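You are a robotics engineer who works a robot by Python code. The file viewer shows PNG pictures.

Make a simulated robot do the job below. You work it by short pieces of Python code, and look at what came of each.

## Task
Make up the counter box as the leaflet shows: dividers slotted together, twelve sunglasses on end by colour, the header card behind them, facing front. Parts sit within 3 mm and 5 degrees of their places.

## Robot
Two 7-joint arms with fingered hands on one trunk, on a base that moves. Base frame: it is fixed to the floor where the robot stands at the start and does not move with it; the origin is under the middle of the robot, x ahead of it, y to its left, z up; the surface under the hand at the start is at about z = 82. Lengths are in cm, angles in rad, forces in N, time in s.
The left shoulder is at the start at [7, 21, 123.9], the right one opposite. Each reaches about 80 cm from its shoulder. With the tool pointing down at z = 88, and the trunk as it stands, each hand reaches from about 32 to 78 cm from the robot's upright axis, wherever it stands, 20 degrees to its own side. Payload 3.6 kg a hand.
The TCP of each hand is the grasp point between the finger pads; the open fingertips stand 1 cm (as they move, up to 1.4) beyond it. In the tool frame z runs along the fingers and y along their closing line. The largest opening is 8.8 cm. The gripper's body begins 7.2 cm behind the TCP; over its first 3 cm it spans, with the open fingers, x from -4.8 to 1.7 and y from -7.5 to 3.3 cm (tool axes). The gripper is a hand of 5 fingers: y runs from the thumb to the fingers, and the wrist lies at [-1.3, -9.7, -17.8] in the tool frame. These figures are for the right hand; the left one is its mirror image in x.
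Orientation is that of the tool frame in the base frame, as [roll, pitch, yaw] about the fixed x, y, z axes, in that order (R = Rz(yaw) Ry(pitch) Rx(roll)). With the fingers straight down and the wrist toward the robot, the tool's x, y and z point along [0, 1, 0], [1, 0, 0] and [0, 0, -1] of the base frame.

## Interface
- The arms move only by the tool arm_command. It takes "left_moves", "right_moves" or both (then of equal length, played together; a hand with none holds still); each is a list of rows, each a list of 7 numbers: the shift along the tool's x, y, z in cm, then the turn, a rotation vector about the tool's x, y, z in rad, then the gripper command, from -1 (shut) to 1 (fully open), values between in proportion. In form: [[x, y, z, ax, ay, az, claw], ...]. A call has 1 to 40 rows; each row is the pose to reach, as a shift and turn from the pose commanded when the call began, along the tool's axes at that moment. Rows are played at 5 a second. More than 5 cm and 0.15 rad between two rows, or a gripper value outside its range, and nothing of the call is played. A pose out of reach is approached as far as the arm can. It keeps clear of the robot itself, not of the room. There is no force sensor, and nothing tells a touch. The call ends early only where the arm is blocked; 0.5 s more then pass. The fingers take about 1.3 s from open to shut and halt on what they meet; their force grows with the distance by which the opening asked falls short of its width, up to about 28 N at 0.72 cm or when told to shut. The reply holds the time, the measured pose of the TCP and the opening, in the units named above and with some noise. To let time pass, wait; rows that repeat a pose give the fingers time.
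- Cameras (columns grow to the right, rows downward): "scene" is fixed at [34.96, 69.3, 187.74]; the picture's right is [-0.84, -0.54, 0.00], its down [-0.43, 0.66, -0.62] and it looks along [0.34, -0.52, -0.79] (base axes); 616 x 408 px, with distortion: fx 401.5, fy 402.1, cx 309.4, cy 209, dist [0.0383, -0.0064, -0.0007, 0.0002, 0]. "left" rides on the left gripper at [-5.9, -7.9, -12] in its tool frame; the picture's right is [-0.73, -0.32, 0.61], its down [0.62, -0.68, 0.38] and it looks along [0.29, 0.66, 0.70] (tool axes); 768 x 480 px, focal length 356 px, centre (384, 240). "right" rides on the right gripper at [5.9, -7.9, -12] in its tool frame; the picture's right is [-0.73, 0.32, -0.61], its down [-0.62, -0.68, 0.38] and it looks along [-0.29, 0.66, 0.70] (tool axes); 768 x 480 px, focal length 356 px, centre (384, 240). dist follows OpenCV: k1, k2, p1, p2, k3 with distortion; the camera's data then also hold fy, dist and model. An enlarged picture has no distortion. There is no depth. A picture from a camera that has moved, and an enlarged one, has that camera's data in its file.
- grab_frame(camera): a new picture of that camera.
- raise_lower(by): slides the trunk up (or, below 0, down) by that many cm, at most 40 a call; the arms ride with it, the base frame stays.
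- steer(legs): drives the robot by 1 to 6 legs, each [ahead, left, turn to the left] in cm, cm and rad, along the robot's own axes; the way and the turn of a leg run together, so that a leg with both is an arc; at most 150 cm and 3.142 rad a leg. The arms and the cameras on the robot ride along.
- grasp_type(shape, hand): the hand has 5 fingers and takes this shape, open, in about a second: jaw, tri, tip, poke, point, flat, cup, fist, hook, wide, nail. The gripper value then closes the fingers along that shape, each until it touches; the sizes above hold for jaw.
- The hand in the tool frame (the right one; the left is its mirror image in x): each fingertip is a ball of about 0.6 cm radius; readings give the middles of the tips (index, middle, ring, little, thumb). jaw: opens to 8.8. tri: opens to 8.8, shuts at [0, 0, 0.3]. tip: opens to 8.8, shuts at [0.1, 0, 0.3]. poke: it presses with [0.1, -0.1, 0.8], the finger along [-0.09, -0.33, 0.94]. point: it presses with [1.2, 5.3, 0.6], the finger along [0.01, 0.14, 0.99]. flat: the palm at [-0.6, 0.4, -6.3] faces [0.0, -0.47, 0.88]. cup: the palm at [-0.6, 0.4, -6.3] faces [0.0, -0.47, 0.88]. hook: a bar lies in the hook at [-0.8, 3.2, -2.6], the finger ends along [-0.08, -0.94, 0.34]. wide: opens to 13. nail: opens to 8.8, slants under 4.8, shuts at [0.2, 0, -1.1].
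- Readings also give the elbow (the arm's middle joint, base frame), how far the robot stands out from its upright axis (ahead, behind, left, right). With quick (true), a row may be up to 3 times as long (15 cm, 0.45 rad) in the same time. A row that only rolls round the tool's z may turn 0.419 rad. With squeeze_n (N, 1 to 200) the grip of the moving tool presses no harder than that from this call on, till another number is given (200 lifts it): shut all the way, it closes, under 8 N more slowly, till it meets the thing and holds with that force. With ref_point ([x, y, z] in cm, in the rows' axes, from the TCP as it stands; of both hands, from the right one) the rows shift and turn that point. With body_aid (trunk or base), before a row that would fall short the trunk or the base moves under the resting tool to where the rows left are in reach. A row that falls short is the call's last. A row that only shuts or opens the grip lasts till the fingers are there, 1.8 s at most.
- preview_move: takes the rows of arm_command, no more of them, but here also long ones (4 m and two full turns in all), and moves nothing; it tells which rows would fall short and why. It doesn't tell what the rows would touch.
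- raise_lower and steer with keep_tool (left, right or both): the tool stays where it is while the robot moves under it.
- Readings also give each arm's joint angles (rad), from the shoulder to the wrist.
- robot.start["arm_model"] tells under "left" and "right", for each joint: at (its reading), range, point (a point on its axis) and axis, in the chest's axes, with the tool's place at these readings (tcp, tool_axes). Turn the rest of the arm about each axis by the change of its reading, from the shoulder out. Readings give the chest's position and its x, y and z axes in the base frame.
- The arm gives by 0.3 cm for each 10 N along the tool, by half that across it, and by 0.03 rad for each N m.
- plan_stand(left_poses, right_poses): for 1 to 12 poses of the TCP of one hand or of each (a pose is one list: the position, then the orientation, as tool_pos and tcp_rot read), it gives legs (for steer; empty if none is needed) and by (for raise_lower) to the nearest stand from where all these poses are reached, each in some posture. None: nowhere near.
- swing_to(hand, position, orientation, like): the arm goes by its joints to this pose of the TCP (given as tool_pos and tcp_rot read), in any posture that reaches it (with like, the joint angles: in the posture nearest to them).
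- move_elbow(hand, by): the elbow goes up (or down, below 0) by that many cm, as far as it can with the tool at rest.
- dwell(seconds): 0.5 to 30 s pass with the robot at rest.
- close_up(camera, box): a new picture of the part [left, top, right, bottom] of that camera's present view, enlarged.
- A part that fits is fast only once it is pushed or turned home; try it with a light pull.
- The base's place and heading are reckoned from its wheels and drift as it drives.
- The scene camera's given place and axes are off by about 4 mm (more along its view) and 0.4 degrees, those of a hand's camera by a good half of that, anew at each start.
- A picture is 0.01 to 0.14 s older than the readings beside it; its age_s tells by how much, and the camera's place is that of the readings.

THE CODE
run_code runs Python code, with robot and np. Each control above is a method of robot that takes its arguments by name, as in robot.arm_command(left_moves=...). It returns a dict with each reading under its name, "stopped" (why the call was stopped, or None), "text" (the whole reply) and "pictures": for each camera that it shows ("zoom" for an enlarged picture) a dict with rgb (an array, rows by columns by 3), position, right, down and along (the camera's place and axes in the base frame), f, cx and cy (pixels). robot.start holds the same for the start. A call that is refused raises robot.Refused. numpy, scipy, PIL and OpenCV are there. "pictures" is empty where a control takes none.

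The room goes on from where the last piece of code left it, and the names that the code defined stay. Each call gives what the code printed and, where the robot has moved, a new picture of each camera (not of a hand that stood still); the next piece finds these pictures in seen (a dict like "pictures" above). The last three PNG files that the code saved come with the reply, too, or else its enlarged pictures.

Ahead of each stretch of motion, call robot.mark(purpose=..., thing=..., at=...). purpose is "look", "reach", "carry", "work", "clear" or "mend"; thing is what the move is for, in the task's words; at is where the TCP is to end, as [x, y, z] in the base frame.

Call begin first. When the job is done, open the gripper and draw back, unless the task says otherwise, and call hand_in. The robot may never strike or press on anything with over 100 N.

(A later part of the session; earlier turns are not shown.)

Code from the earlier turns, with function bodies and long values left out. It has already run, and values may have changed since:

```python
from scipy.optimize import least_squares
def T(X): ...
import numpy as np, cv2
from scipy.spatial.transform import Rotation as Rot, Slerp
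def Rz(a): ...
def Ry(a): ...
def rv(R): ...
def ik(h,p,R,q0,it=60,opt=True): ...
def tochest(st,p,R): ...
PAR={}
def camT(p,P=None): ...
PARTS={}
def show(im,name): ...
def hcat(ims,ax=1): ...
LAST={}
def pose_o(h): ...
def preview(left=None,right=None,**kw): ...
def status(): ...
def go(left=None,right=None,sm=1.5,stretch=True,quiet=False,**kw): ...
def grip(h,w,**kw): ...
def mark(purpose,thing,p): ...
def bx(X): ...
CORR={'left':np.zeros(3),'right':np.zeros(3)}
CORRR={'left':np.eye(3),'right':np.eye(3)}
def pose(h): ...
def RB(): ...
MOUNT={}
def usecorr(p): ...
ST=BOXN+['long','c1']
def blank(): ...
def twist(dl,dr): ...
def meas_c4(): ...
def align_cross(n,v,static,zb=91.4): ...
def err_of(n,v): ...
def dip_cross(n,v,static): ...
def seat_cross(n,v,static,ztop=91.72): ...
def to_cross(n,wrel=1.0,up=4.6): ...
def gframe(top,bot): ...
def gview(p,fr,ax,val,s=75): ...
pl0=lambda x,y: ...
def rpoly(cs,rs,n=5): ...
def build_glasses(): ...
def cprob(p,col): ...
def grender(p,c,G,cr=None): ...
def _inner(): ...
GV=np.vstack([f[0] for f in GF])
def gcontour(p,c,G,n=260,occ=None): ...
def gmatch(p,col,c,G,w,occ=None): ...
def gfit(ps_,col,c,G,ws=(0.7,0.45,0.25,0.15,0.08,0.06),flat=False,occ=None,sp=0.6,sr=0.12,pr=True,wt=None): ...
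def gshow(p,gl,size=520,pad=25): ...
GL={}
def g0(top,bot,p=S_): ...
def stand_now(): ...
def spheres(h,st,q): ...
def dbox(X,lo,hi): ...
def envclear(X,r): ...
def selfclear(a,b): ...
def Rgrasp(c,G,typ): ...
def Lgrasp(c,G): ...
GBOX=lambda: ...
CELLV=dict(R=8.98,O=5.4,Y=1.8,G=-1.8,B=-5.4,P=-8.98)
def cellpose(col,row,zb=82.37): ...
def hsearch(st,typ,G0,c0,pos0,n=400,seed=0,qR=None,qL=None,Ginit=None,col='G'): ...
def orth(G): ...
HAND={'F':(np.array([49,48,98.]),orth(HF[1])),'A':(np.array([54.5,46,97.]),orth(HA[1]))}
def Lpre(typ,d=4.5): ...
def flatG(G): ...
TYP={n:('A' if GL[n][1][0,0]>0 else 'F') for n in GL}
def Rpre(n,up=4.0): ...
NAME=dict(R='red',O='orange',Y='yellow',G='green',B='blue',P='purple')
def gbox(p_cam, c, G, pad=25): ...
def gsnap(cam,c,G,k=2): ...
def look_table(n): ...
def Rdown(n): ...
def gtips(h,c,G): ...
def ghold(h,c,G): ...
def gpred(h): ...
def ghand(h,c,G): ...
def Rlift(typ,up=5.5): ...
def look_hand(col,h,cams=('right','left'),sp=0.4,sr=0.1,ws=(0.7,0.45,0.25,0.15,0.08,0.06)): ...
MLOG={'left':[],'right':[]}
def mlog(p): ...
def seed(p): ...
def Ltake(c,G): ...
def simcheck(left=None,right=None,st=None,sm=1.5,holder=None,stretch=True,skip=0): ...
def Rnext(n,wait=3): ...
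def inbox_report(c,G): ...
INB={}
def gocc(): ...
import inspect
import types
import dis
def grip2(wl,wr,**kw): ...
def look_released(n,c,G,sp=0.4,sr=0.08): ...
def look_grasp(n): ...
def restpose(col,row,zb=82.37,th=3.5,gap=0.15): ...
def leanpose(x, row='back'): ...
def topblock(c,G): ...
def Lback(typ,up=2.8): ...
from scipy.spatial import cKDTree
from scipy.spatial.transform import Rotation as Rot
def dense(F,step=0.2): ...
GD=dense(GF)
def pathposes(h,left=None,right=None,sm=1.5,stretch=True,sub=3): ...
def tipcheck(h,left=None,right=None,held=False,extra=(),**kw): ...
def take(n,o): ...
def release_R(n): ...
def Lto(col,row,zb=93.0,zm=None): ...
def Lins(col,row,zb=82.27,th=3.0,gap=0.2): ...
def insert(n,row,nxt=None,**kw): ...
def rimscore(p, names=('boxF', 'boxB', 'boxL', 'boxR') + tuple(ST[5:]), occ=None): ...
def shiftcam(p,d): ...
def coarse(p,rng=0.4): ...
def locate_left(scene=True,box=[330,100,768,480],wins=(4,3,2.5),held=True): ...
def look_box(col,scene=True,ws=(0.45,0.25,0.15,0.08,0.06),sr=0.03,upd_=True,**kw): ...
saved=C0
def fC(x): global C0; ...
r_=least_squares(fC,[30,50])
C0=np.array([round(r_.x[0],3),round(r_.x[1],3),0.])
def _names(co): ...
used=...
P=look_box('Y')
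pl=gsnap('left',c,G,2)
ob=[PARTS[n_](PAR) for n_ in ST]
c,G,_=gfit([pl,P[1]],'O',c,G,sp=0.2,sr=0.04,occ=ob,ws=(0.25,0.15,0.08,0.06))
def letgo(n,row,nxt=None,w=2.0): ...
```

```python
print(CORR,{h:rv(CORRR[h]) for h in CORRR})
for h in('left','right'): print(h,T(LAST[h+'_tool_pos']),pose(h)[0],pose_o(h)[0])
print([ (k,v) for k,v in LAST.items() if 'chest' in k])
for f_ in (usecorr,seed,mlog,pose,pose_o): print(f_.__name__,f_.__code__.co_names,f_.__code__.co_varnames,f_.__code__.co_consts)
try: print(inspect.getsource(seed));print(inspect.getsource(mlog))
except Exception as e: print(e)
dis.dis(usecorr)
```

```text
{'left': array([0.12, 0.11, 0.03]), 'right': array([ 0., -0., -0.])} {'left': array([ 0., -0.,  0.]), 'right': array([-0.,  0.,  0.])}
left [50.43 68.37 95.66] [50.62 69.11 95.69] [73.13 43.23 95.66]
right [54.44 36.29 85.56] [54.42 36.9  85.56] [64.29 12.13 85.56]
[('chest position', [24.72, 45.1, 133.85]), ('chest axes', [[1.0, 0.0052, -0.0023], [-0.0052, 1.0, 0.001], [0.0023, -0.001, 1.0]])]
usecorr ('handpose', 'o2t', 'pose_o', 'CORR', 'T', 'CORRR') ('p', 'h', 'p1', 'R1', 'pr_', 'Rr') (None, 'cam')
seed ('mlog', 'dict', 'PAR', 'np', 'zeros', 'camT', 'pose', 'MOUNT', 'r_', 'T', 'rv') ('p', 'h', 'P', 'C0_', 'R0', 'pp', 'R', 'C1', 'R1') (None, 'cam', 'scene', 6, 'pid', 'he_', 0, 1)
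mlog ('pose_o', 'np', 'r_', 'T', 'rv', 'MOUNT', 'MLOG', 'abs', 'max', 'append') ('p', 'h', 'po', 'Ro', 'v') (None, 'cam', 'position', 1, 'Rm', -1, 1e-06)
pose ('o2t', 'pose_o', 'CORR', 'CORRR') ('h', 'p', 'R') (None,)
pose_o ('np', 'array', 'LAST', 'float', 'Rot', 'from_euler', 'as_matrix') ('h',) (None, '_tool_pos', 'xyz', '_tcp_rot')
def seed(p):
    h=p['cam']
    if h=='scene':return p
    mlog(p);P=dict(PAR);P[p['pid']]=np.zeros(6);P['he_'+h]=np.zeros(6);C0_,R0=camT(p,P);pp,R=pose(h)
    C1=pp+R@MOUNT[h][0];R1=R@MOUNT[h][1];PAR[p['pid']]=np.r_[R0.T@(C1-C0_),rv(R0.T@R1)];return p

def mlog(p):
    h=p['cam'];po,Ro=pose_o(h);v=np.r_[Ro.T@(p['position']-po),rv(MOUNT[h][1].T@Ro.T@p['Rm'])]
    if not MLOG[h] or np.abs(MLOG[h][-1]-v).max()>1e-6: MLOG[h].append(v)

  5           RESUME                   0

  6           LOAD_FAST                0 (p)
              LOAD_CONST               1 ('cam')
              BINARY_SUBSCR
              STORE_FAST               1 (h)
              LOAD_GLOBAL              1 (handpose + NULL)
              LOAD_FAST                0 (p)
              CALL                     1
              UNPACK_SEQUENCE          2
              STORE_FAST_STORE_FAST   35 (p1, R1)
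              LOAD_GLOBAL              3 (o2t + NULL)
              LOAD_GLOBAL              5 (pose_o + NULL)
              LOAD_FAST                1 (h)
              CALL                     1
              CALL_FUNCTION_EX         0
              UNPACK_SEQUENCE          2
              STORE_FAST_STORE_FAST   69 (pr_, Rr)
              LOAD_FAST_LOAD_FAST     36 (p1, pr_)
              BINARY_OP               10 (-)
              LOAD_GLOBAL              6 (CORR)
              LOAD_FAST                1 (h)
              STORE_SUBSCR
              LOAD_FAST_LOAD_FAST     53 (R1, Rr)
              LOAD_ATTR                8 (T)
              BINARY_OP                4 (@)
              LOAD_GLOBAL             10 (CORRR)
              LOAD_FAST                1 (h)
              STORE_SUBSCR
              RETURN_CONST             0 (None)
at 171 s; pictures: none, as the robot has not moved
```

```python
for i in range(3):
    r=robot.grab_frame(camera='left');pic=r['pictures']['left']
    print([k for k in r.keys()] if i==0 else '',pic['position'],r.get('left_tool_pos'),r.get('right_tool_pos'),r.get('chest position'))
print(r['text'][:1500]);print(np.array(MLOG['left'])[-8:].round(3));print(MOUNT['left'][0]);blank()
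```

```text
['stopped', 'text', 'taken', 'pictures'] [ 70.34  53.04 107.62] None None None
 [ 70.34  53.04 107.62] None None None
 [ 70.34  53.04 107.62] None None None
taken
[[ -5.79  -7.98 -12.02  -0.    -0.     0.  ]
 [ -5.91  -7.89 -12.09  -0.    -0.01   0.  ]
 [ -5.91  -7.88 -12.1   -0.    -0.     0.  ]
 [ -6.09  -7.73 -11.85  -0.    -0.     0.  ]
 [ -5.81  -7.83 -12.01   0.    -0.     0.  ]
 [ -5.94  -7.87 -12.02  -0.    -0.     0.  ]
 [ -6.    -7.98 -12.06  -0.    -0.     0.  ]
 [ -5.8   -8.   -12.22  -0.    -0.     0.  ]]
[ -5.9  -7.9 -12. ]
at 171 s; pictures: z.png
```

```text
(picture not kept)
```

```python
P,im=locate_left(held=False);status();print(T(P[0]['position']),camT(P[0])[0],T(pl['position']));show(im,'a.png')
```

```text
box edges [17, 12] rms 0.57 corr [0.15 0.06 0.23] [47.968, 67.613, 0.013]
left [50.65 69.05 95.89] y [-0.015, -1.0, -0.013] z [0.062, 0.012, -0.998] w 2.06 q [1.117, 0.325, -1.506, 1.258, 1.777, -1.044, -1.271]
right [54.42 36.9  85.56] y [0.996, 0.094, -0.001] z [-0.0, -0.003, -1.0] w 1.75 q [-0.138, 0.97, -0.553, 1.904, 0.068, -0.927, 1.253]
[ 44.02  76.31 107.62] [ 44.1   77.05 107.85] [ 43.87  76.32 107.76]
at 171 s; pictures: a.png
```

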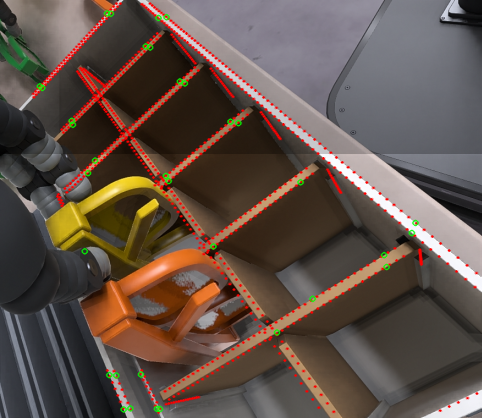

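```python
def to_handover(n):
    typ=TYP[n];L=Lback(typ);R=Rlift(typ)
    s=simcheck(L,R,holder='right');t_=tipcheck('left',L,R)
    assert t_.min()>min(0.1,t_[0,0]-0.06) and s[:,4].min()>3 and s[:,5].min()>1.5 and s[:,[0,2]].min()>0.03
    mark('carry',NAME[n[0]]+' sunglasses to the hand-over',R[-1]['p'])
    go(L,R,quiet=True);o,P_=look_hand(n[0],'right');print('L-R',(o['left'][0]-o['right'][0]).round(2),'off plan',(o['right'][0]-HAND[typ][0]).round(2),np.degrees(rv(o['right'][1]@HAND[typ][1].T)).round(1));return o
o=to_handover('G2')
```

```text
sim min [Lmarg Lenv Rmarg Renv self g-hand g-env] [ 0.34  1.42  0.42  1.44 11.94  3.23  0.  ] at [11  0  2  0 11 11  0] of 12
left tips/held vs standing pairs: min [0.12] at [2] of 37 start [0.15]
gfit [('right', '211/260', 0.025)] moved [-0.03, -0.04, -0.01] [-0.4, -0.6, 0.3] sd [0.01, 0.03, 0.02] [0.4, 0.1, 0.2]
gfit [('left', '105/260', 0.039)] moved [0.02, -0.16, 0.24] [-0.4, -0.1, -1.0] sd [0.02, 0.07, 0.06] [0.3, 0.2, 0.3]
L-R [ 0.04 -0.14  0.23] off plan [-0.   -0.12  0.06] [-0.2 -0.7  0.2]
at 174 s; pictures: scene, right, left, a.png
```

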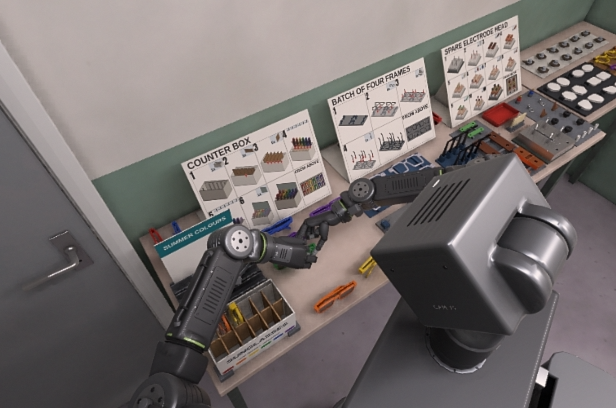

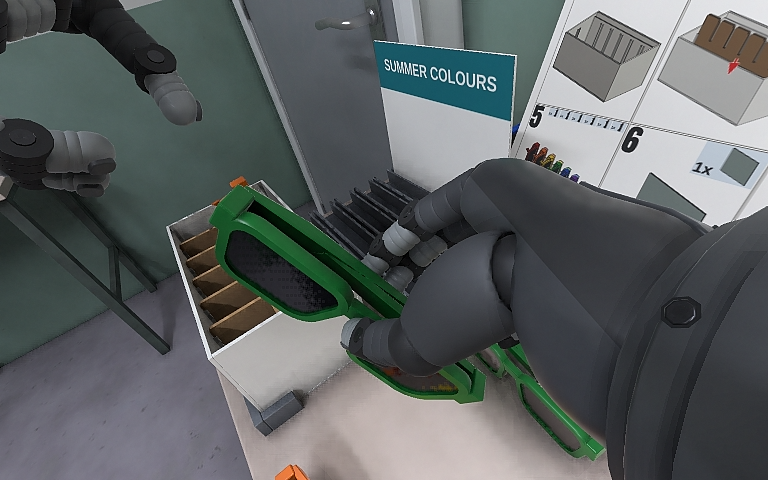

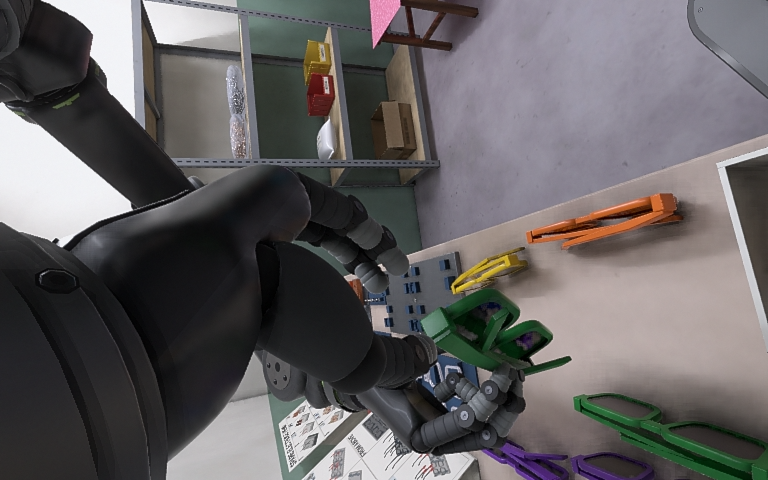

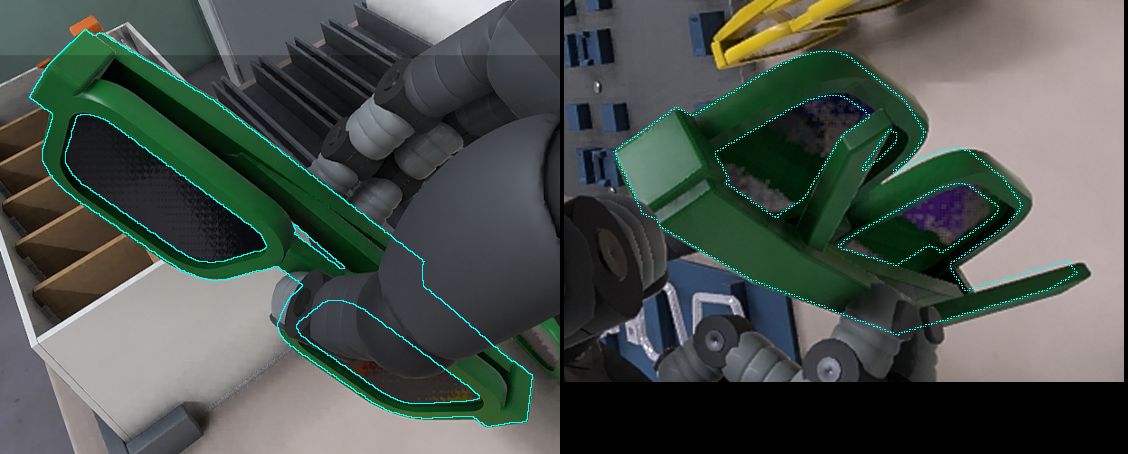

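```python
pl=gsnap('left',*o['left'],2);pl['hm']='half'
c,G,_=gfit([pl],'G',*o['left'],sp=0.3,sr=0.03,ws=(0.45,0.3,0.2,0.15,0.1,0.08,0.06));o['left']=(c,G);im=gshow(pl,[(c,G)],480)
take('G2',o);o=release_R('G2');show(im,'b.png')
L=Lto('G','back',93.2);R=Rnext('B1');print(R)
preview(L,R);s=simcheck(L,R,holder='left');t_=tipcheck('left',L,R,held=True);print(s.round(1)[:, [1,2,3,4,5,6]].T)
```

```text
gfit [('left', '123/260', 0.033)] moved [-0.04, 0.09, -0.02] [1.2, -0.0, -0.6] sd [0.02, 0.08, 0.06] [0.3, 0.3, 0.4]
tips before closing [[1.26, -6.36, 2.39], [1.27, -6.31, 3.67], [-3.08, -6.47, 3.05]]
t 177.4
left [ 48.66  49.72 105.43] y [-0.805, -0.594, -0.005] z [0.367, -0.492, -0.789] w 1.12 q [1.098, 0.054, -1.393, 1.365, 1.857, -1.141, -2.047]
right [ 51.59  46.4  100.07] y [0.804, 0.594, 0.017] z [-0.464, 0.646, -0.606] w 1.73 q [-0.028, 1.213, -0.497, 1.831, 2.286, -0.545, -0.361]
tips [[0.28, -6.28, 2.34], [0.12, -6.24, 3.75], [-2.23, -6.35, 3.1]]
gfit [('left', '122/260', 0.036)] moved [0.07, 0.14, 0.01] [0.3, 1.4, 1.2] sd [0.01, 0.07, 0.05] [0.3, 0.3, 0.5]
gfit [('right', '182/260', 0.024)] moved [-0.09, 0.13, -0.42] [-0.0, 0.8, 1.0] sd [0.01, 0.03, 0.02] [0.4, 0.2, 0.2]
tips [[0.34, -6.38, 2.16], [0.3, -6.21, 3.66], [-2.14, -6.44, 2.97]] w 1.12
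[{'p': array([ 53.68,  43.49, 102.82]), 'v': 2.6}, {'p': array([73.64, 41.73, 97.84]), 'R': array([[-0.13,  0.99, -0.08],
       [ 0.97,  0.15,  0.22],
       [ 0.23, -0.05, -0.97]]), 'v': 3}, {'p': array([71.64, 45.73, 89.84]), 'R': array([[ 0.01,  1.  , -0.  ],
       [ 1.  , -0.01, -0.  ],
       [-0.  ,  0.  , -1.  ]]), 'w': 3.4, 'v': 2.6}]
14 rows; every row is in reach
left fingertips at the last pose, as now bent (base frame): [[70.9, 39.1, 106.0], [72.3, 38.5, 106.0], [73.9, 39.4, 112.0], [74.8, 39.1, 112.4], [72.7, 41.1, 106.2]]
right fingertips at the last pose, as now bent (base frame): [[86.1, 13.2, 89.3], [85.4, 12.0, 89.4], [82.2, 11.9, 94.4], [81.7, 11.0, 95.1], [81.2, 14.6, 89.4]]
sim min [Lmarg Lenv Rmarg Renv self g-hand g-env] [ 0.32 11.75  0.42  3.29  8.26  0.72  0.65] at [ 0  0 13 13  0  0 13] of 14
left tips/held vs standing pairs: min [10.    1.17] at [42 42] of 43 start [19.27 17.78]
[[11.7 11.8 12.1 12.5 13.  13.5 13.9 14.1 14.3 14.  13.1 12.5 12.  11.8]
 [ 0.7  0.7  0.7  0.7  0.7  0.7  0.7  0.6  0.6  0.5  0.5  0.5  0.4  0.4]
 [11.  13.  14.7 14.6 14.3 13.3 10.9  8.2  5.5  3.9  3.6  3.4  3.3  3.3]
 [ 8.3  9.2 10.7 12.3 11.9 11.4 11.2 11.4 11.9 12.1 12.1 12.5 12.8 13. ]
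 [ 0.7  2.3  3.8  5.6  7.7 10.  12.8 14.6 15.  14.9 14.3 14.1 14.1 14.2]
 [ 7.5  7.5  7.6  7.7  6.7  5.6  4.5  3.7  3.3  2.5  1.9  1.3  0.8  0.6]]
at 179 s; pictures: scene, right, left, a.png, b.png
```

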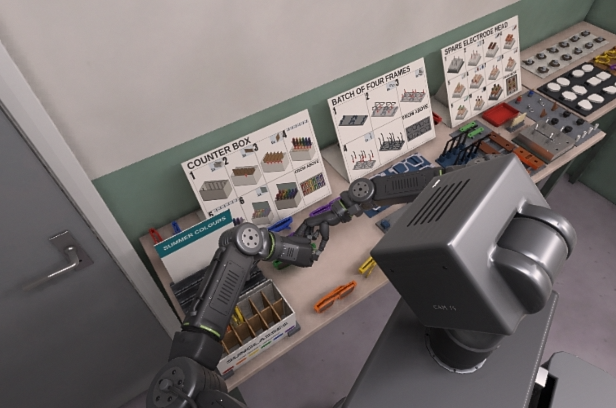

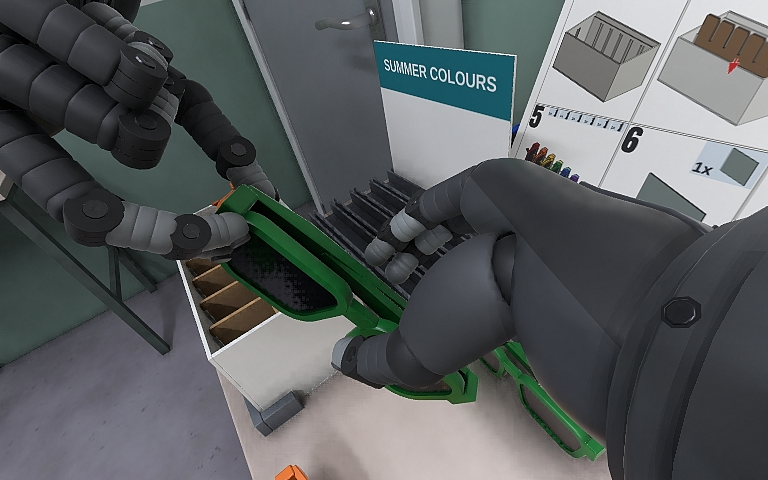

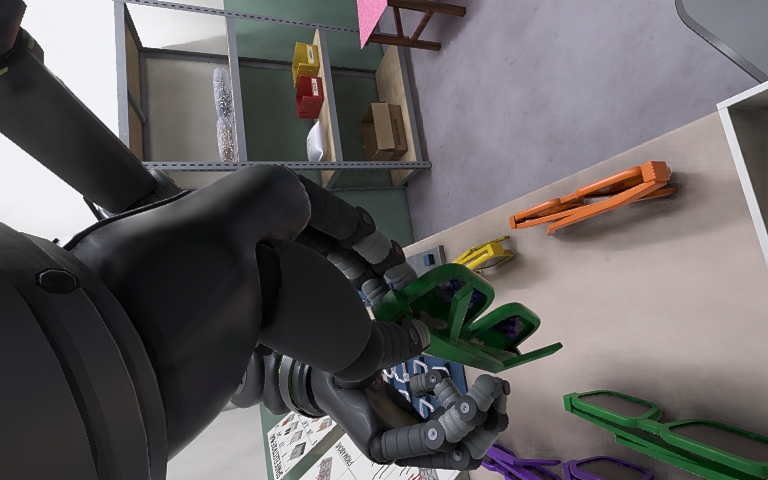

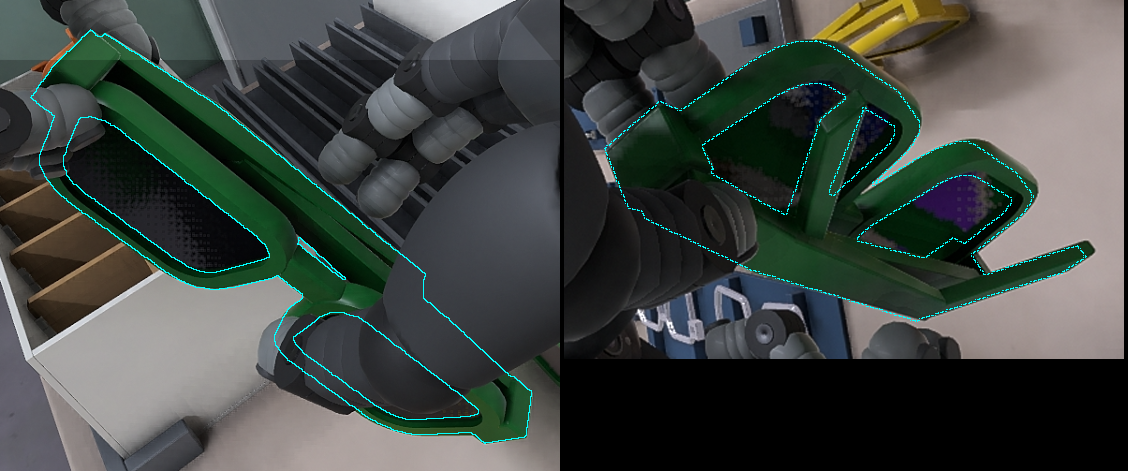

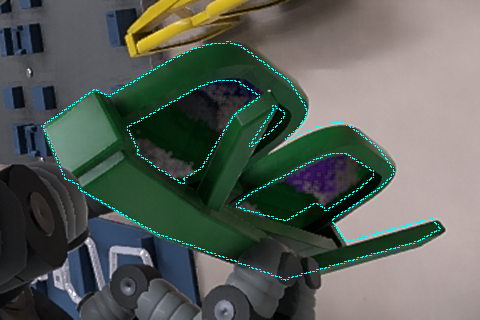

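```python
_cprob0=cprob
def cprob(p,col):
    if col not in 'GBP': return _cprob0(p,col)
    if 'cq'+col not in p:
        im=cv2.GaussianBlur(p['rgb'].astype(np.float32),(0,0),0.8);r_,g_,b_=im[...,0],im[...,1],im[...,2];s_=im.sum(2)+25
        x={'G':(g_-np.maximum(r_,0.5*(r_+b_)))/s_,'B':(b_-np.maximum(r_*1.6,g_*1.15))/s_,'P':(np.minimum(r_*1.25,b_)-g_*1.25)/s_}[col]
        p['cq'+col]=np.clip((x-0.025)/0.05,0,1).astype(np.float32)
    return p['cq'+col]
c,G=gpred('left');pl=gsnap('left',c,G,2);pl['hm']='half'
c,G,_=gfit([pl],'G',c,G,sp=0.25,sr=0.05,ws=(0.45,0.25,0.15,0.1,0.08,0.06));ghold('left',c,G);print(gtips('left',c,G).round(2).tolist())
im2=hcat([gshow(pl,[(c,G)],400),np.repeat((cprob(pl,'G')*255).astype(np.uint8)[...,None],3,2)[::2,::2]])
def Rnext(n,wait=3):
    p0,R0=pose('right');w=[dict(p=p0-4.5*R0[:,2],v=2.6)]
    if n:
        t=Rpre(n);pm=t['p']+[2,-4,8];pm[0]=min(pm[0],0.3*w[0]['p'][0]+0.7*t['p'][0]+2)
        w+=[dict(p=pm,R=Slerp([0,1],Rot.from_matrix([R0,t['R']]))(0.75).as_matrix(),v=3),dict(**t,v=2.6)]
    return w
def carry(n,row,nxt,R=None,L=None):
    L=L or Lto(n[0],row,93.2 if row=='back' else 93.4);R=R or Rnext(nxt)
    s=simcheck(L,R,holder='left');t_=tipcheck('left',L,R,held=True)
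    assert t_[:,1].min()>0.6 and s[:,4].min()>3 and s[:,5].min()>0.3 and s[:,6].min()>0.4 and s[:,[0,2]].min()>0.03 and s[:,[1,3]].min()>1.5
    mark('carry',NAME[n[0]]+' sunglasses over the %s %s cell'%(row,NAME[n[0]])+(' (right hand goes to the %s pair)'%NAME[nxt[0]] if nxt else ''),L[-1]['p'])
    go(L,R)
    if nxt: p=look_table(nxt);im1=gshow(p,[GL[nxt]],420)
    P=look_box(n[0])
    if nxt: show(im1,'b.png')
carry('G2','back','B1');show(im2,'c.png')
```

```text
gfit [('left', '181/260', 0.033)] moved [-0.04, 0.21, 0.03] [0.1, 0.5, 0.2] sd [0.01, 0.05, 0.04] [0.2, 0.2, 0.4]
[[0.45, -6.23, 2.25], [0.42, -6.07, 3.75], [-2.02, -6.3, 3.08]]
sim min [Lmarg Lenv Rmarg Renv self g-hand g-env] [ 0.32 11.61  0.42  3.29  8.23  0.71  0.65] at [ 0 13 13 13  8  0 13] of 14
left tips/held vs standing pairs: min [9.87 1.17] at [42 42] of 43 start [19.27 17.62]
t 182.8
left [ 51.3   65.34 106.4 ] y [-0.025, -1.0, -0.003] z [0.059, 0.002, -0.998] w 1.05 q [1.283, 0.307, -1.466, 1.421, 1.806, -1.124, -1.038]
right [71.67 45.76 89.75] y [1.0, -0.012, -0.004] z [-0.004, 0.002, -1.0] w 3.35 q [0.639, 0.723, -0.932, 1.342, 0.367, -0.998, 1.112]
gfit [('right', '159/260', 0.043)] moved [-0.26, -0.16, 0.58] [-0.4, -1.6, -0.4] sd [0.03, 0.01, 0.06] [0.6, 0.4, 0.4]
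B1 [72.53 45.54 82.93] f [1.0, -0.018, -0.01] t [0.01, 0.007, 1.0]
box edges [18, 12] rms 0.46 corr [ 0.06 -0.05  0.13] [47.967, 67.613, 0.013]
by the hand: centre [ 2.4  -1.84 99.79] low part u 0.43..4.62 v -3.04..-0.69 zmin 92.79 rot [-0.3 -2.  -0.3]
gfit [('left', '135/260', 0.036), ('scene', '134/260', 0.059)] moved [0.18, -0.18, -0.14] [-1.1, -1.0, 3.4] sd [0.01, 0.01, 0.02] [0.1, 0.1, 0.3]
centre [ 2.57 -2.04 99.64] low part u 0.68..4.95 v -3.43..-0.90 zmin 92.66 rot [-1.3 -3.   3.2]
at 183 s; pictures: scene, right, left, a.png, b.png, c.png
```

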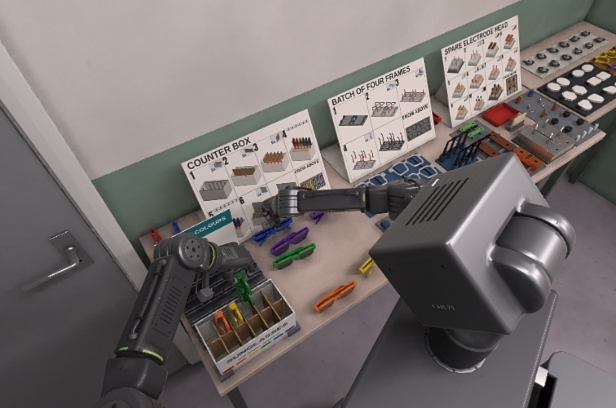

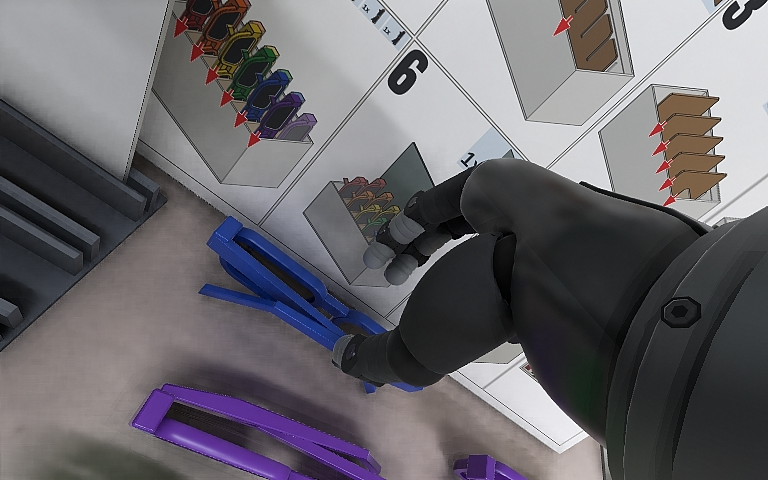

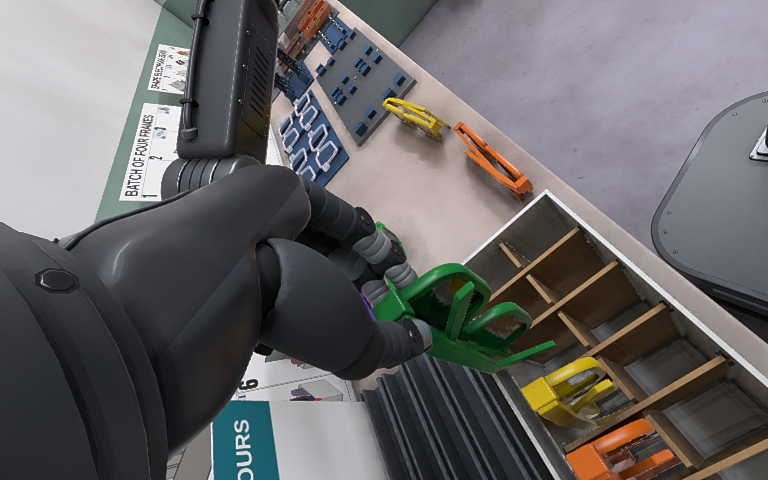

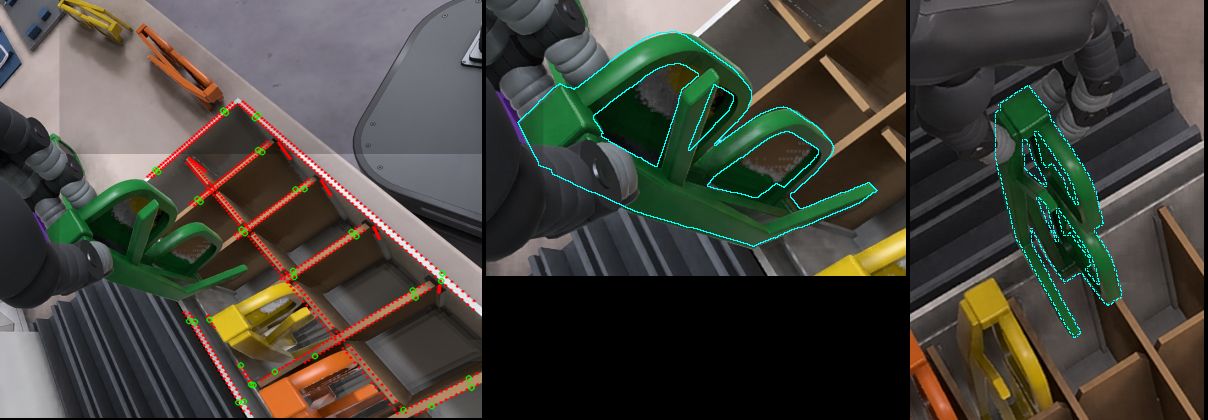

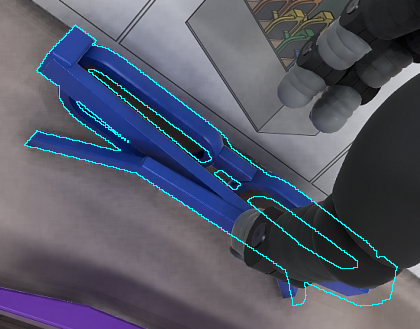

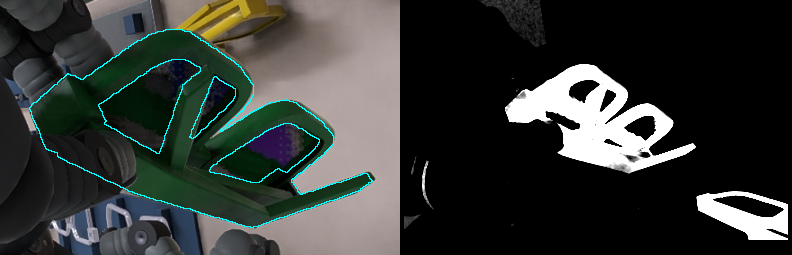

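```python
c,G=GL['B1'];c=np.array([72.75,45.6,82.2]);G=flatG(G)
pr_=gsnap('right',c,G,2);pr_['hm']='half';ps=gsnap('scene',c,G,6)
for P_,kw in (([pr_],dict(flat=True)),([pr_,ps],dict(flat=True)),([pr_,ps],{})):
    c1,G1,_=gfit(P_,'B',c,G,sp=0.3,sr=0.04,ws=(0.45,0.25,0.15,0.08,0.06),**kw);print(c1,G1[:,0],G1[:,2])
show(hcat([gshow(pr_,[(c1,G1)],600),gshow(ps,[(c1,G1)],500),np.repeat((cprob(pr_,'B')*255).astype(np.uint8)[...,None],3,2)]),'a.png')
```

```text
gfit [('right', '141/260', 0.037)] moved [-0.04, -0.02, 0.35] [0.0, 0.0, 0.3] sd [0.03, 0.01, 0.06] [0.0, 0.0, 0.2]
[72.71 45.58 82.55] [ 1.   -0.01 -0.  ] [ 0. -0.  1.]
gfit [('right', '150/260', 0.035), ('scene', '105/260', 0.065)] moved [-0.02, -0.02, 0.29] [0.0, 0.0, 0.2] sd [0.03, 0.01, 0.05] [0.0, 0.0, 0.1]
[72.73 45.59 82.49] [ 1.   -0.01 -0.  ] [ 0. -0.  1.]
gfit [('right', '134/260', 0.036), ('scene', '125/260', 0.063)] moved [0.08, 0.04, 0.1] [2.4, 0.6, 1.6] sd [0.02, 0.01, 0.04] [0.3, 0.2, 0.2]
[72.8  45.78 82.29] [ 1.    0.01 -0.01] [ 0.01 -0.04  1.  ]
at 183 s; pictures: a.png
```

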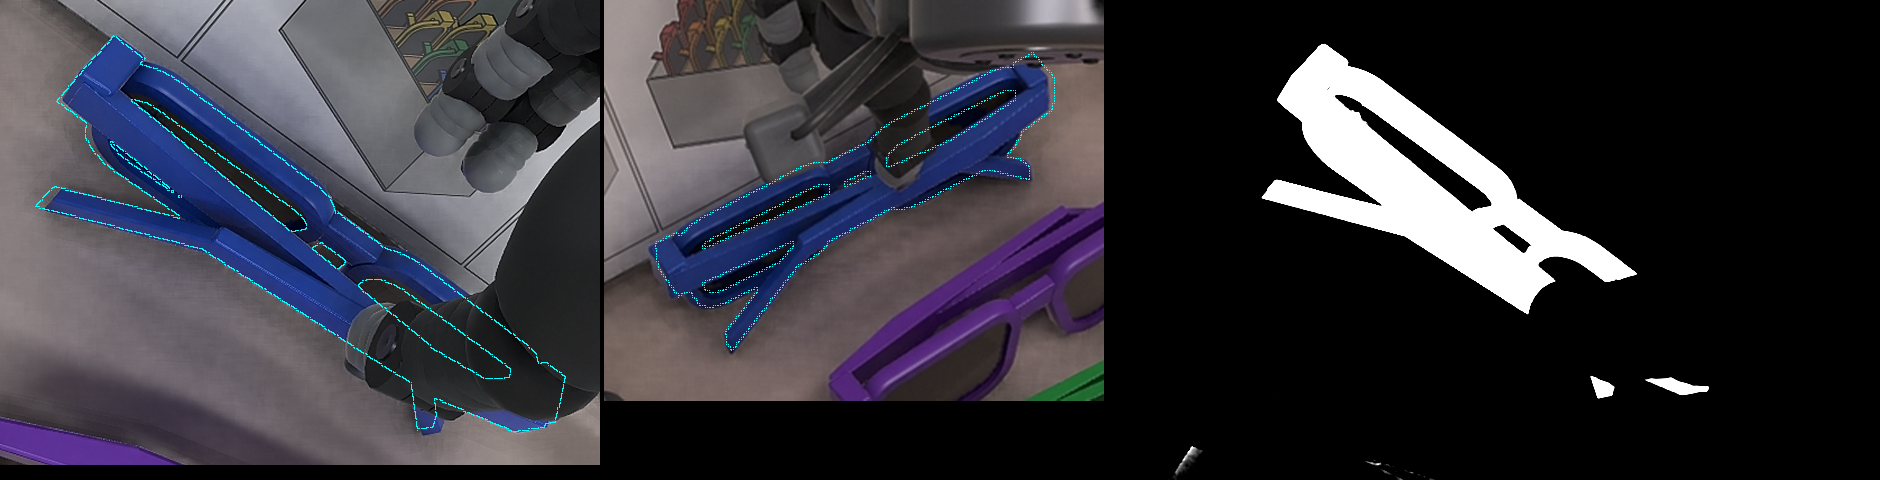

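```python
c1,G1,_=gfit([pr_,ps],'B',c,G,sp=0.3,sr=0.04,ws=(0.45,0.25,0.15,0.08,0.06),flat=True);c1[2]=82.4;GL['B1']=(c1,G1);print(Rdown('B1'))
simcheck(Lins('G','back'),Rdown('B1'))
def insert(n,row,nxt=None,**kw):
    L=Lins(n[0],row,**kw);R=Rdown(nxt) if nxt else None
    tipcheck('left',L,R,held=True)
    mark('carry',NAME[n[0]]+' sunglasses into the %s %s cell'%(row,NAME[n[0]])+(' (right hand reaches the %s pair)'%NAME[nxt[0]] if nxt else ''),L[-1]['p'])
    go(L,R);return look_box(n[0],upd_=False)
P=insert('G2','back','B1',zb=82.3)
```

```text
gfit [('right', '150/260', 0.035), ('scene', '105/260', 0.065)] moved [-0.02, -0.02, 0.29] [0.0, 0.0, 0.2] sd [0.03, 0.01, 0.05] [0.0, 0.0, 0.1]
[{'p': [np.float64(71.6546867914621), np.float64(45.60352238084704), np.float64(88.12)], 'R': array([[ 0.01,  1.  , -0.  ],
       [ 1.  , -0.01, -0.  ],
       [-0.  ,  0.  , -1.  ]]), 'v': 1.4}, {'p': array([71.65, 45.6 , 85.92]), 'v': 1.1}]
sim min [Lmarg Lenv Rmarg Renv self g-hand g-env] [ 0.32  0.74  0.43  0.92 10.79] at [1 9 0 9 9] of 10
left tips/held vs standing pairs: min [0.81 1.17] at [26  9] of 31 start [9.34 1.43]
t 185.5
left [50.66 65.11 96.15] y [-0.071, -0.997, -0.032] z [0.052, 0.028, -0.998] w 0.97 q [1.133, 0.237, -1.539, 1.244, 1.754, -1.051, -1.236]
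right [71.53 45.58 85.86] y [1.0, -0.015, 0.001] z [0.001, -0.001, -1.0] w 3.35 q [0.609, 0.665, -0.941, 1.218, 0.311, -0.901, 1.122]
box edges [18, 12] rms 0.56 corr [ 0.    0.09 -0.03] [47.968, 67.613, 0.013]
by the hand: centre [ 1.96 -1.81 89.35] low part u 0.03..4.26 v -2.98..-0.63 zmin 82.36 rot [ 0.2 -2.9  0.2]
gfit [('left', '104/248', 0.033), ('scene', '121/260', 0.053)] moved [0.11, -0.04, -0.09] [-0.3, 0.0, -2.7] sd [0.03, 0.01, 0.02] [0.1, 0.4, 0.3]
centre [ 2.08 -1.83 89.26] low part u 0.10..4.35 v -3.11..-0.60 zmin 82.27 rot [-0.2 -2.8 -2.5]
at 185 s; pictures: scene, right, left, a.png
```

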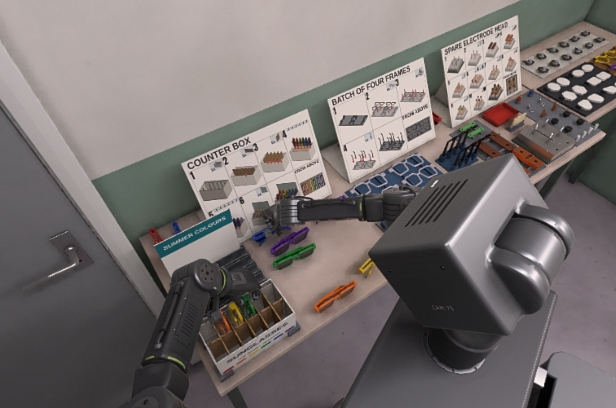

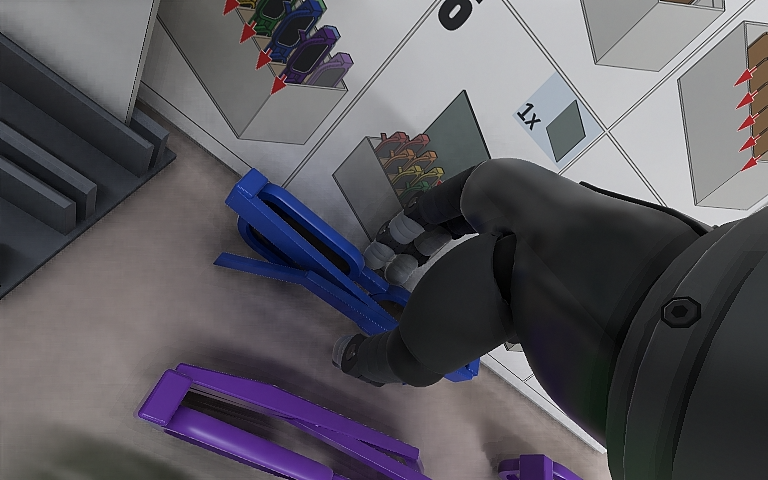

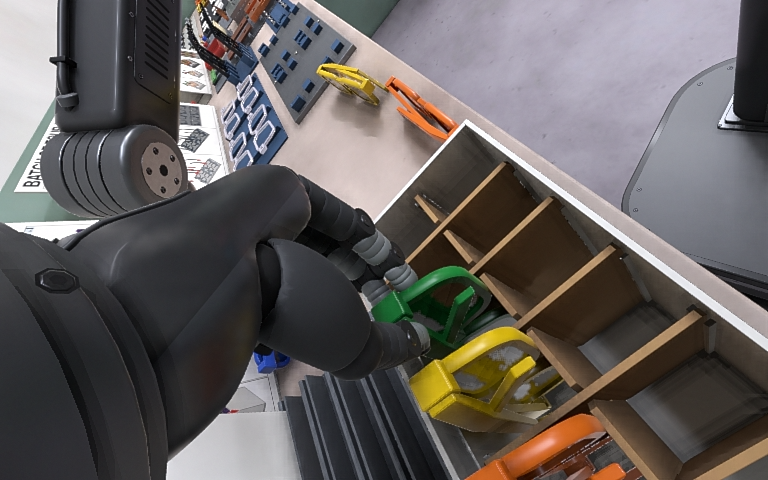

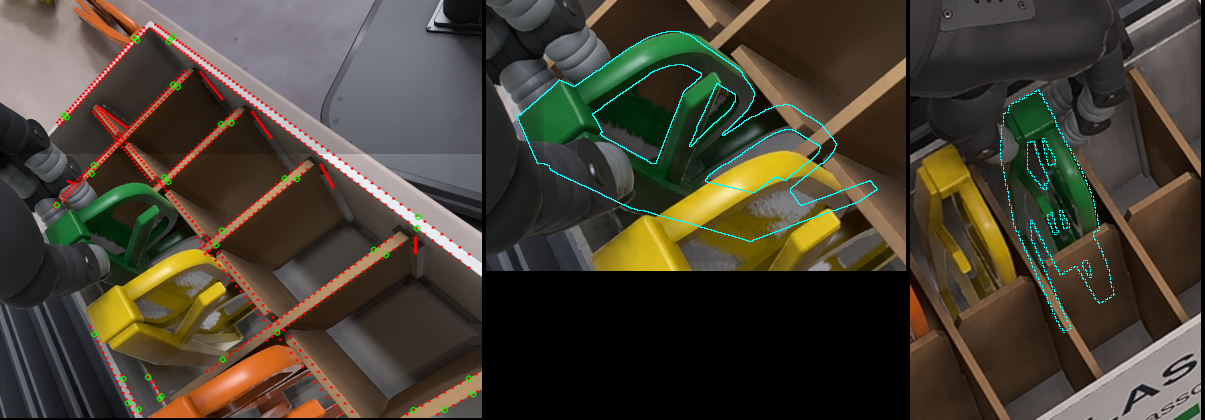

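```python
letgo('G2','back','B1')
L=Lback('A');R=Rlift('A');print(L[-1],R[-1])
preview(L,R);s=simcheck(L,R,holder='right');t_=tipcheck('left',L,R);print(s.round(1).T)
```

```text
t 187.4
left [50.59 65.25 96.  ] y [-0.075, -0.997, -0.031] z [0.055, 0.027, -0.998] w 1.88 q [1.134, 0.237, -1.538, 1.244, 1.754, -1.051, -1.236]
right [71.5  45.58 85.86] y [1.0, -0.015, 0.001] z [0.001, -0.001, -1.0] w 1.43 q [0.609, 0.665, -0.939, 1.22, 0.311, -0.901, 1.122]
gfit [('left', '91/230', 0.033), ('scene', '115/244', 0.055)] moved [-0.04, -0.05, -0.14] [0.3, -0.4, -2.8] sd [0.05, 0.01, 0.02] [0.1, 0.5, 0.3]
centre [ 2.01 -1.83 89.18] low part u 0.07..4.39 v -3.08..-0.56 zmin 82.21 rot [ 0.2 -3.9 -2.8]
top block [ 2.74 -2.45 96.27]
gfit [('right', '171/260', 0.035)] moved [-0.62, 0.18, 0.17] [3.9, 0.4, 5.0] sd [0.02, 0.01, 0.03] [0.3, 0.3, 0.2]
tips in glasses frame [[0.61, 0.46, 2.84], [0.7, -1.04, 3.11], [-2.32, -0.01, 2.99]]
{'p': array([ 44.32,  42.59, 101.13]), 'R': array([[ 0.21, -0.01,  0.98],
       [-0.74, -0.65,  0.15],
       [ 0.64, -0.76, -0.14]]), 'w': 3.0} {'p': array([55.02, 43.93, 99.61]), 'R': array([[ 0.96, -0.09, -0.27],
       [ 0.14, -0.67,  0.73],
       [-0.25, -0.73, -0.63]])}
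17 rows; every row is in reach
left fingertips at the last pose, as now bent (base frame): [[57.1, 20.9, 99.4], [56.9, 19.8, 100.3], [52.5, 21.3, 103.5], [51.8, 20.7, 104.3], [57.8, 22.4, 102.4]]
right fingertips at the last pose, as now bent (base frame): [[68.0, 17.7, 98.3], [66.4, 18.0, 98.7], [65.7, 15.1, 103.9], [64.8, 15.0, 104.4], [68.2, 19.5, 100.7]]
sim min [Lmarg Lenv Rmarg Renv self g-hand g-env] [0.09 1.4  0.15 1.75 9.1  3.12 0.  ] at [14  0  7  0 16 16  0] of 17
left tips/held vs standing pairs: min [0.24] at [0] of 52 start [0.24]
[[ 0.4  0.4  0.4  0.5  0.5  0.5  0.5  0.5  0.4  0.4  0.3  0.3  0.2  0.1  0.1  0.1  0.1]
 [ 1.4  2.8  4.1  4.9  5.7  6.5  6.8  7.3  7.9  8.8  9.4  9.9 10.5 11.3 12.3 12.1 11.9]
 [ 0.5  0.4  0.4  0.3  0.2  0.2  0.2  0.1  0.1  0.2  0.2  0.2  0.2  0.2  0.2  0.2  0.2]
 [ 1.7  3.1  4.1  5.2  6.5  7.5  7.8  8.2  8.5  8.8  9.2  9.6 10.  10.4 10.9 11.3 11.5]
 [10.7 10.6 10.   9.7 10.2  9.7 10.  10.7 11.7 12.3 12.4 12.3 12.2 11.5 10.3  9.5  9.1]
 [22.9 22.5 21.9 21.5 21.1 20.2 19.3 18.  16.5 14.5 12.3 10.2  7.9  5.7  4.2  3.3  3.1]
 [ 0.   0.   1.   1.8  2.3  2.8  3.4  4.1  4.8  5.6  6.4  7.3  8.2  8.9  9.4  9.7  9.9]]
at 187 s; pictures: scene, right, left, a.png
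```

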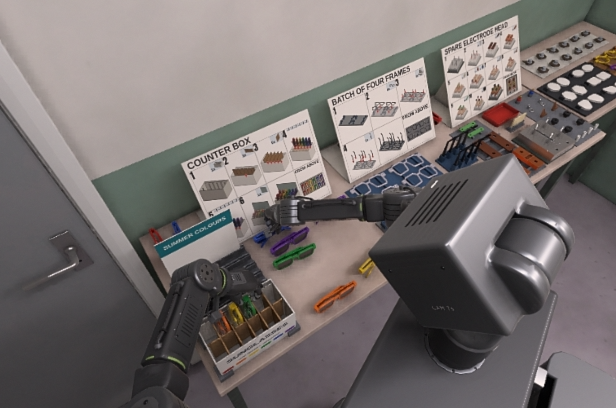

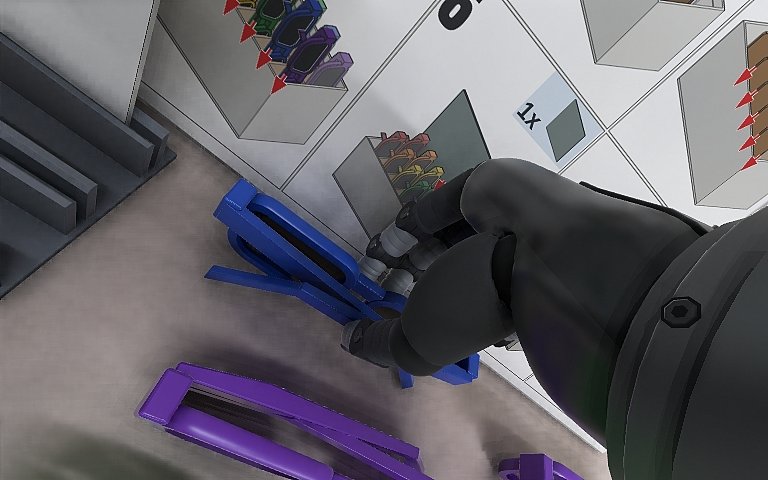

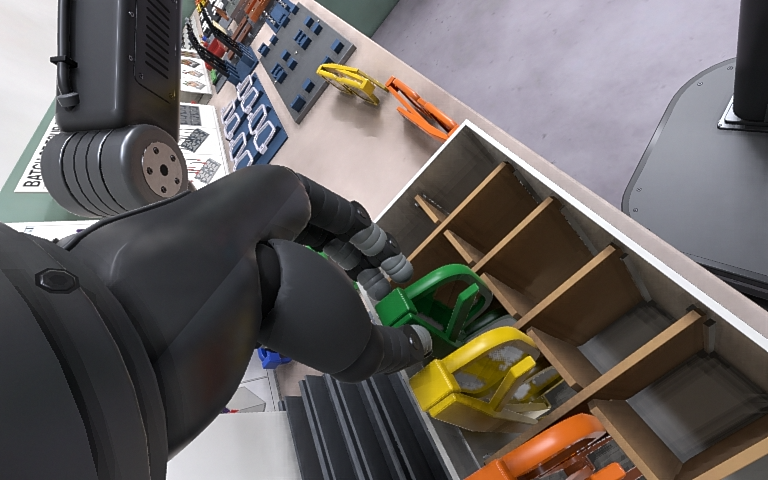

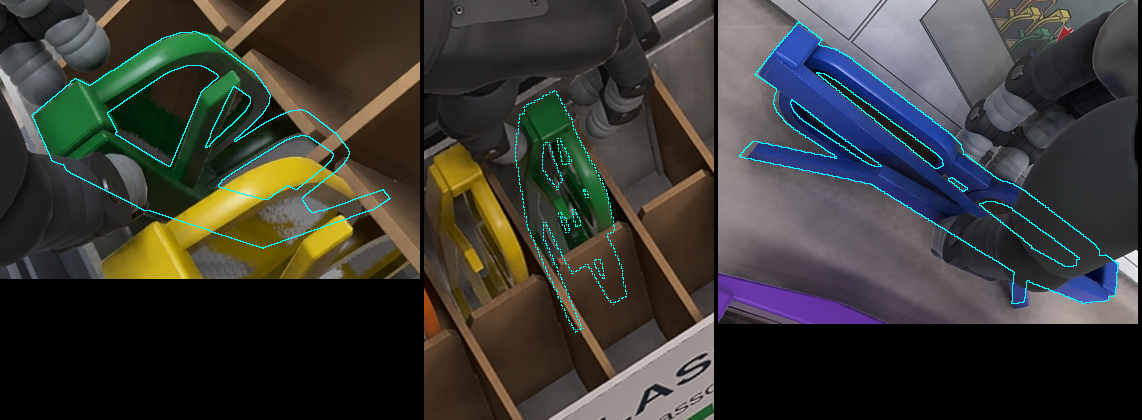

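```python
def bodycheck(h,left=None,right=None,st=None,**kw):
    if not INB: return
    st=st or stand_now();tr_=cKDTree(np.vstack([GD@G.T+c for c,G in INB.values()]));q=np.array(LAST[h+'_joint angles']);out=[]
    for p,R in pathposes(h,left,right,sub=1,**kw):
        q,e,m,_=ik(h,*tochest(st,p,R),q,it=14);X_,r_=spheres(h,st,q);out.append((tr_.query(X_)[0]-r_).min())
    print(h,'body vs standing pairs',np.round(out,1).tolist());return np.array(out)
bodycheck('left',L,R)
def restpose(col,row,zb=82.37,th=3.5,gap=0.15,yaw=1.5):
    c,G=cellpose(col,row,82.37);cen=c+G@[-1.165,0,2.035];Gn=RB()@Ry(-th)@Rz(yaw)@RB().T@G;c=cen-Gn@[-1.165,0,2.035]
    V_=bx(GV@Gn.T+c);c=c+[0,0,82.37-V_[:,2].min()];V_=bx(GV@Gn.T+c)
    uf,zt_=(-0.20,91.78) if row=='back' else (-5.60,92.51)
    m=V_[:,2]<zt_+0.25;c=c+RB()@[uf+gap-V_[m,0].min(),0,0]
    return c+[0,0,zb-82.37],Gn
o=to_handover('B1')
```

```text
left body vs standing pairs [2.2, 2.7, 3.8, 5.5, 7.2, 9.3, 10.8, 11.8, 12.7, 13.8, 14.9, 16.2, 17.5, 18.7, 20.0, 21.3, 22.0, 22.2]
sim min [Lmarg Lenv Rmarg Renv self g-hand g-env] [0.09 1.4  0.15 1.75 9.1  3.12 0.  ] at [14  0  7  0 16 16  0] of 17
left tips/held vs standing pairs: min [0.24] at [0] of 52 start [0.24]
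gfit [('right', '155/260', 0.035)] moved [-0.01, 0.01, 0.04] [-1.3, 2.0, -0.1] sd [0.02, 0.01, 0.04] [0.3, 0.4, 0.2]
gfit [('left', '144/260', 0.039)] moved [-0.03, 0.15, -0.44] [0.1, 3.4, 0.7] sd [0.08, 0.02, 0.02] [0.3, 0.1, 0.2]
L-R [-0.19  0.14 -0.4 ] off plan [-0.04 -0.07  0.09] [-1.5  2.   0.1]
at 191 s; pictures: scene, right, left, a.png
```

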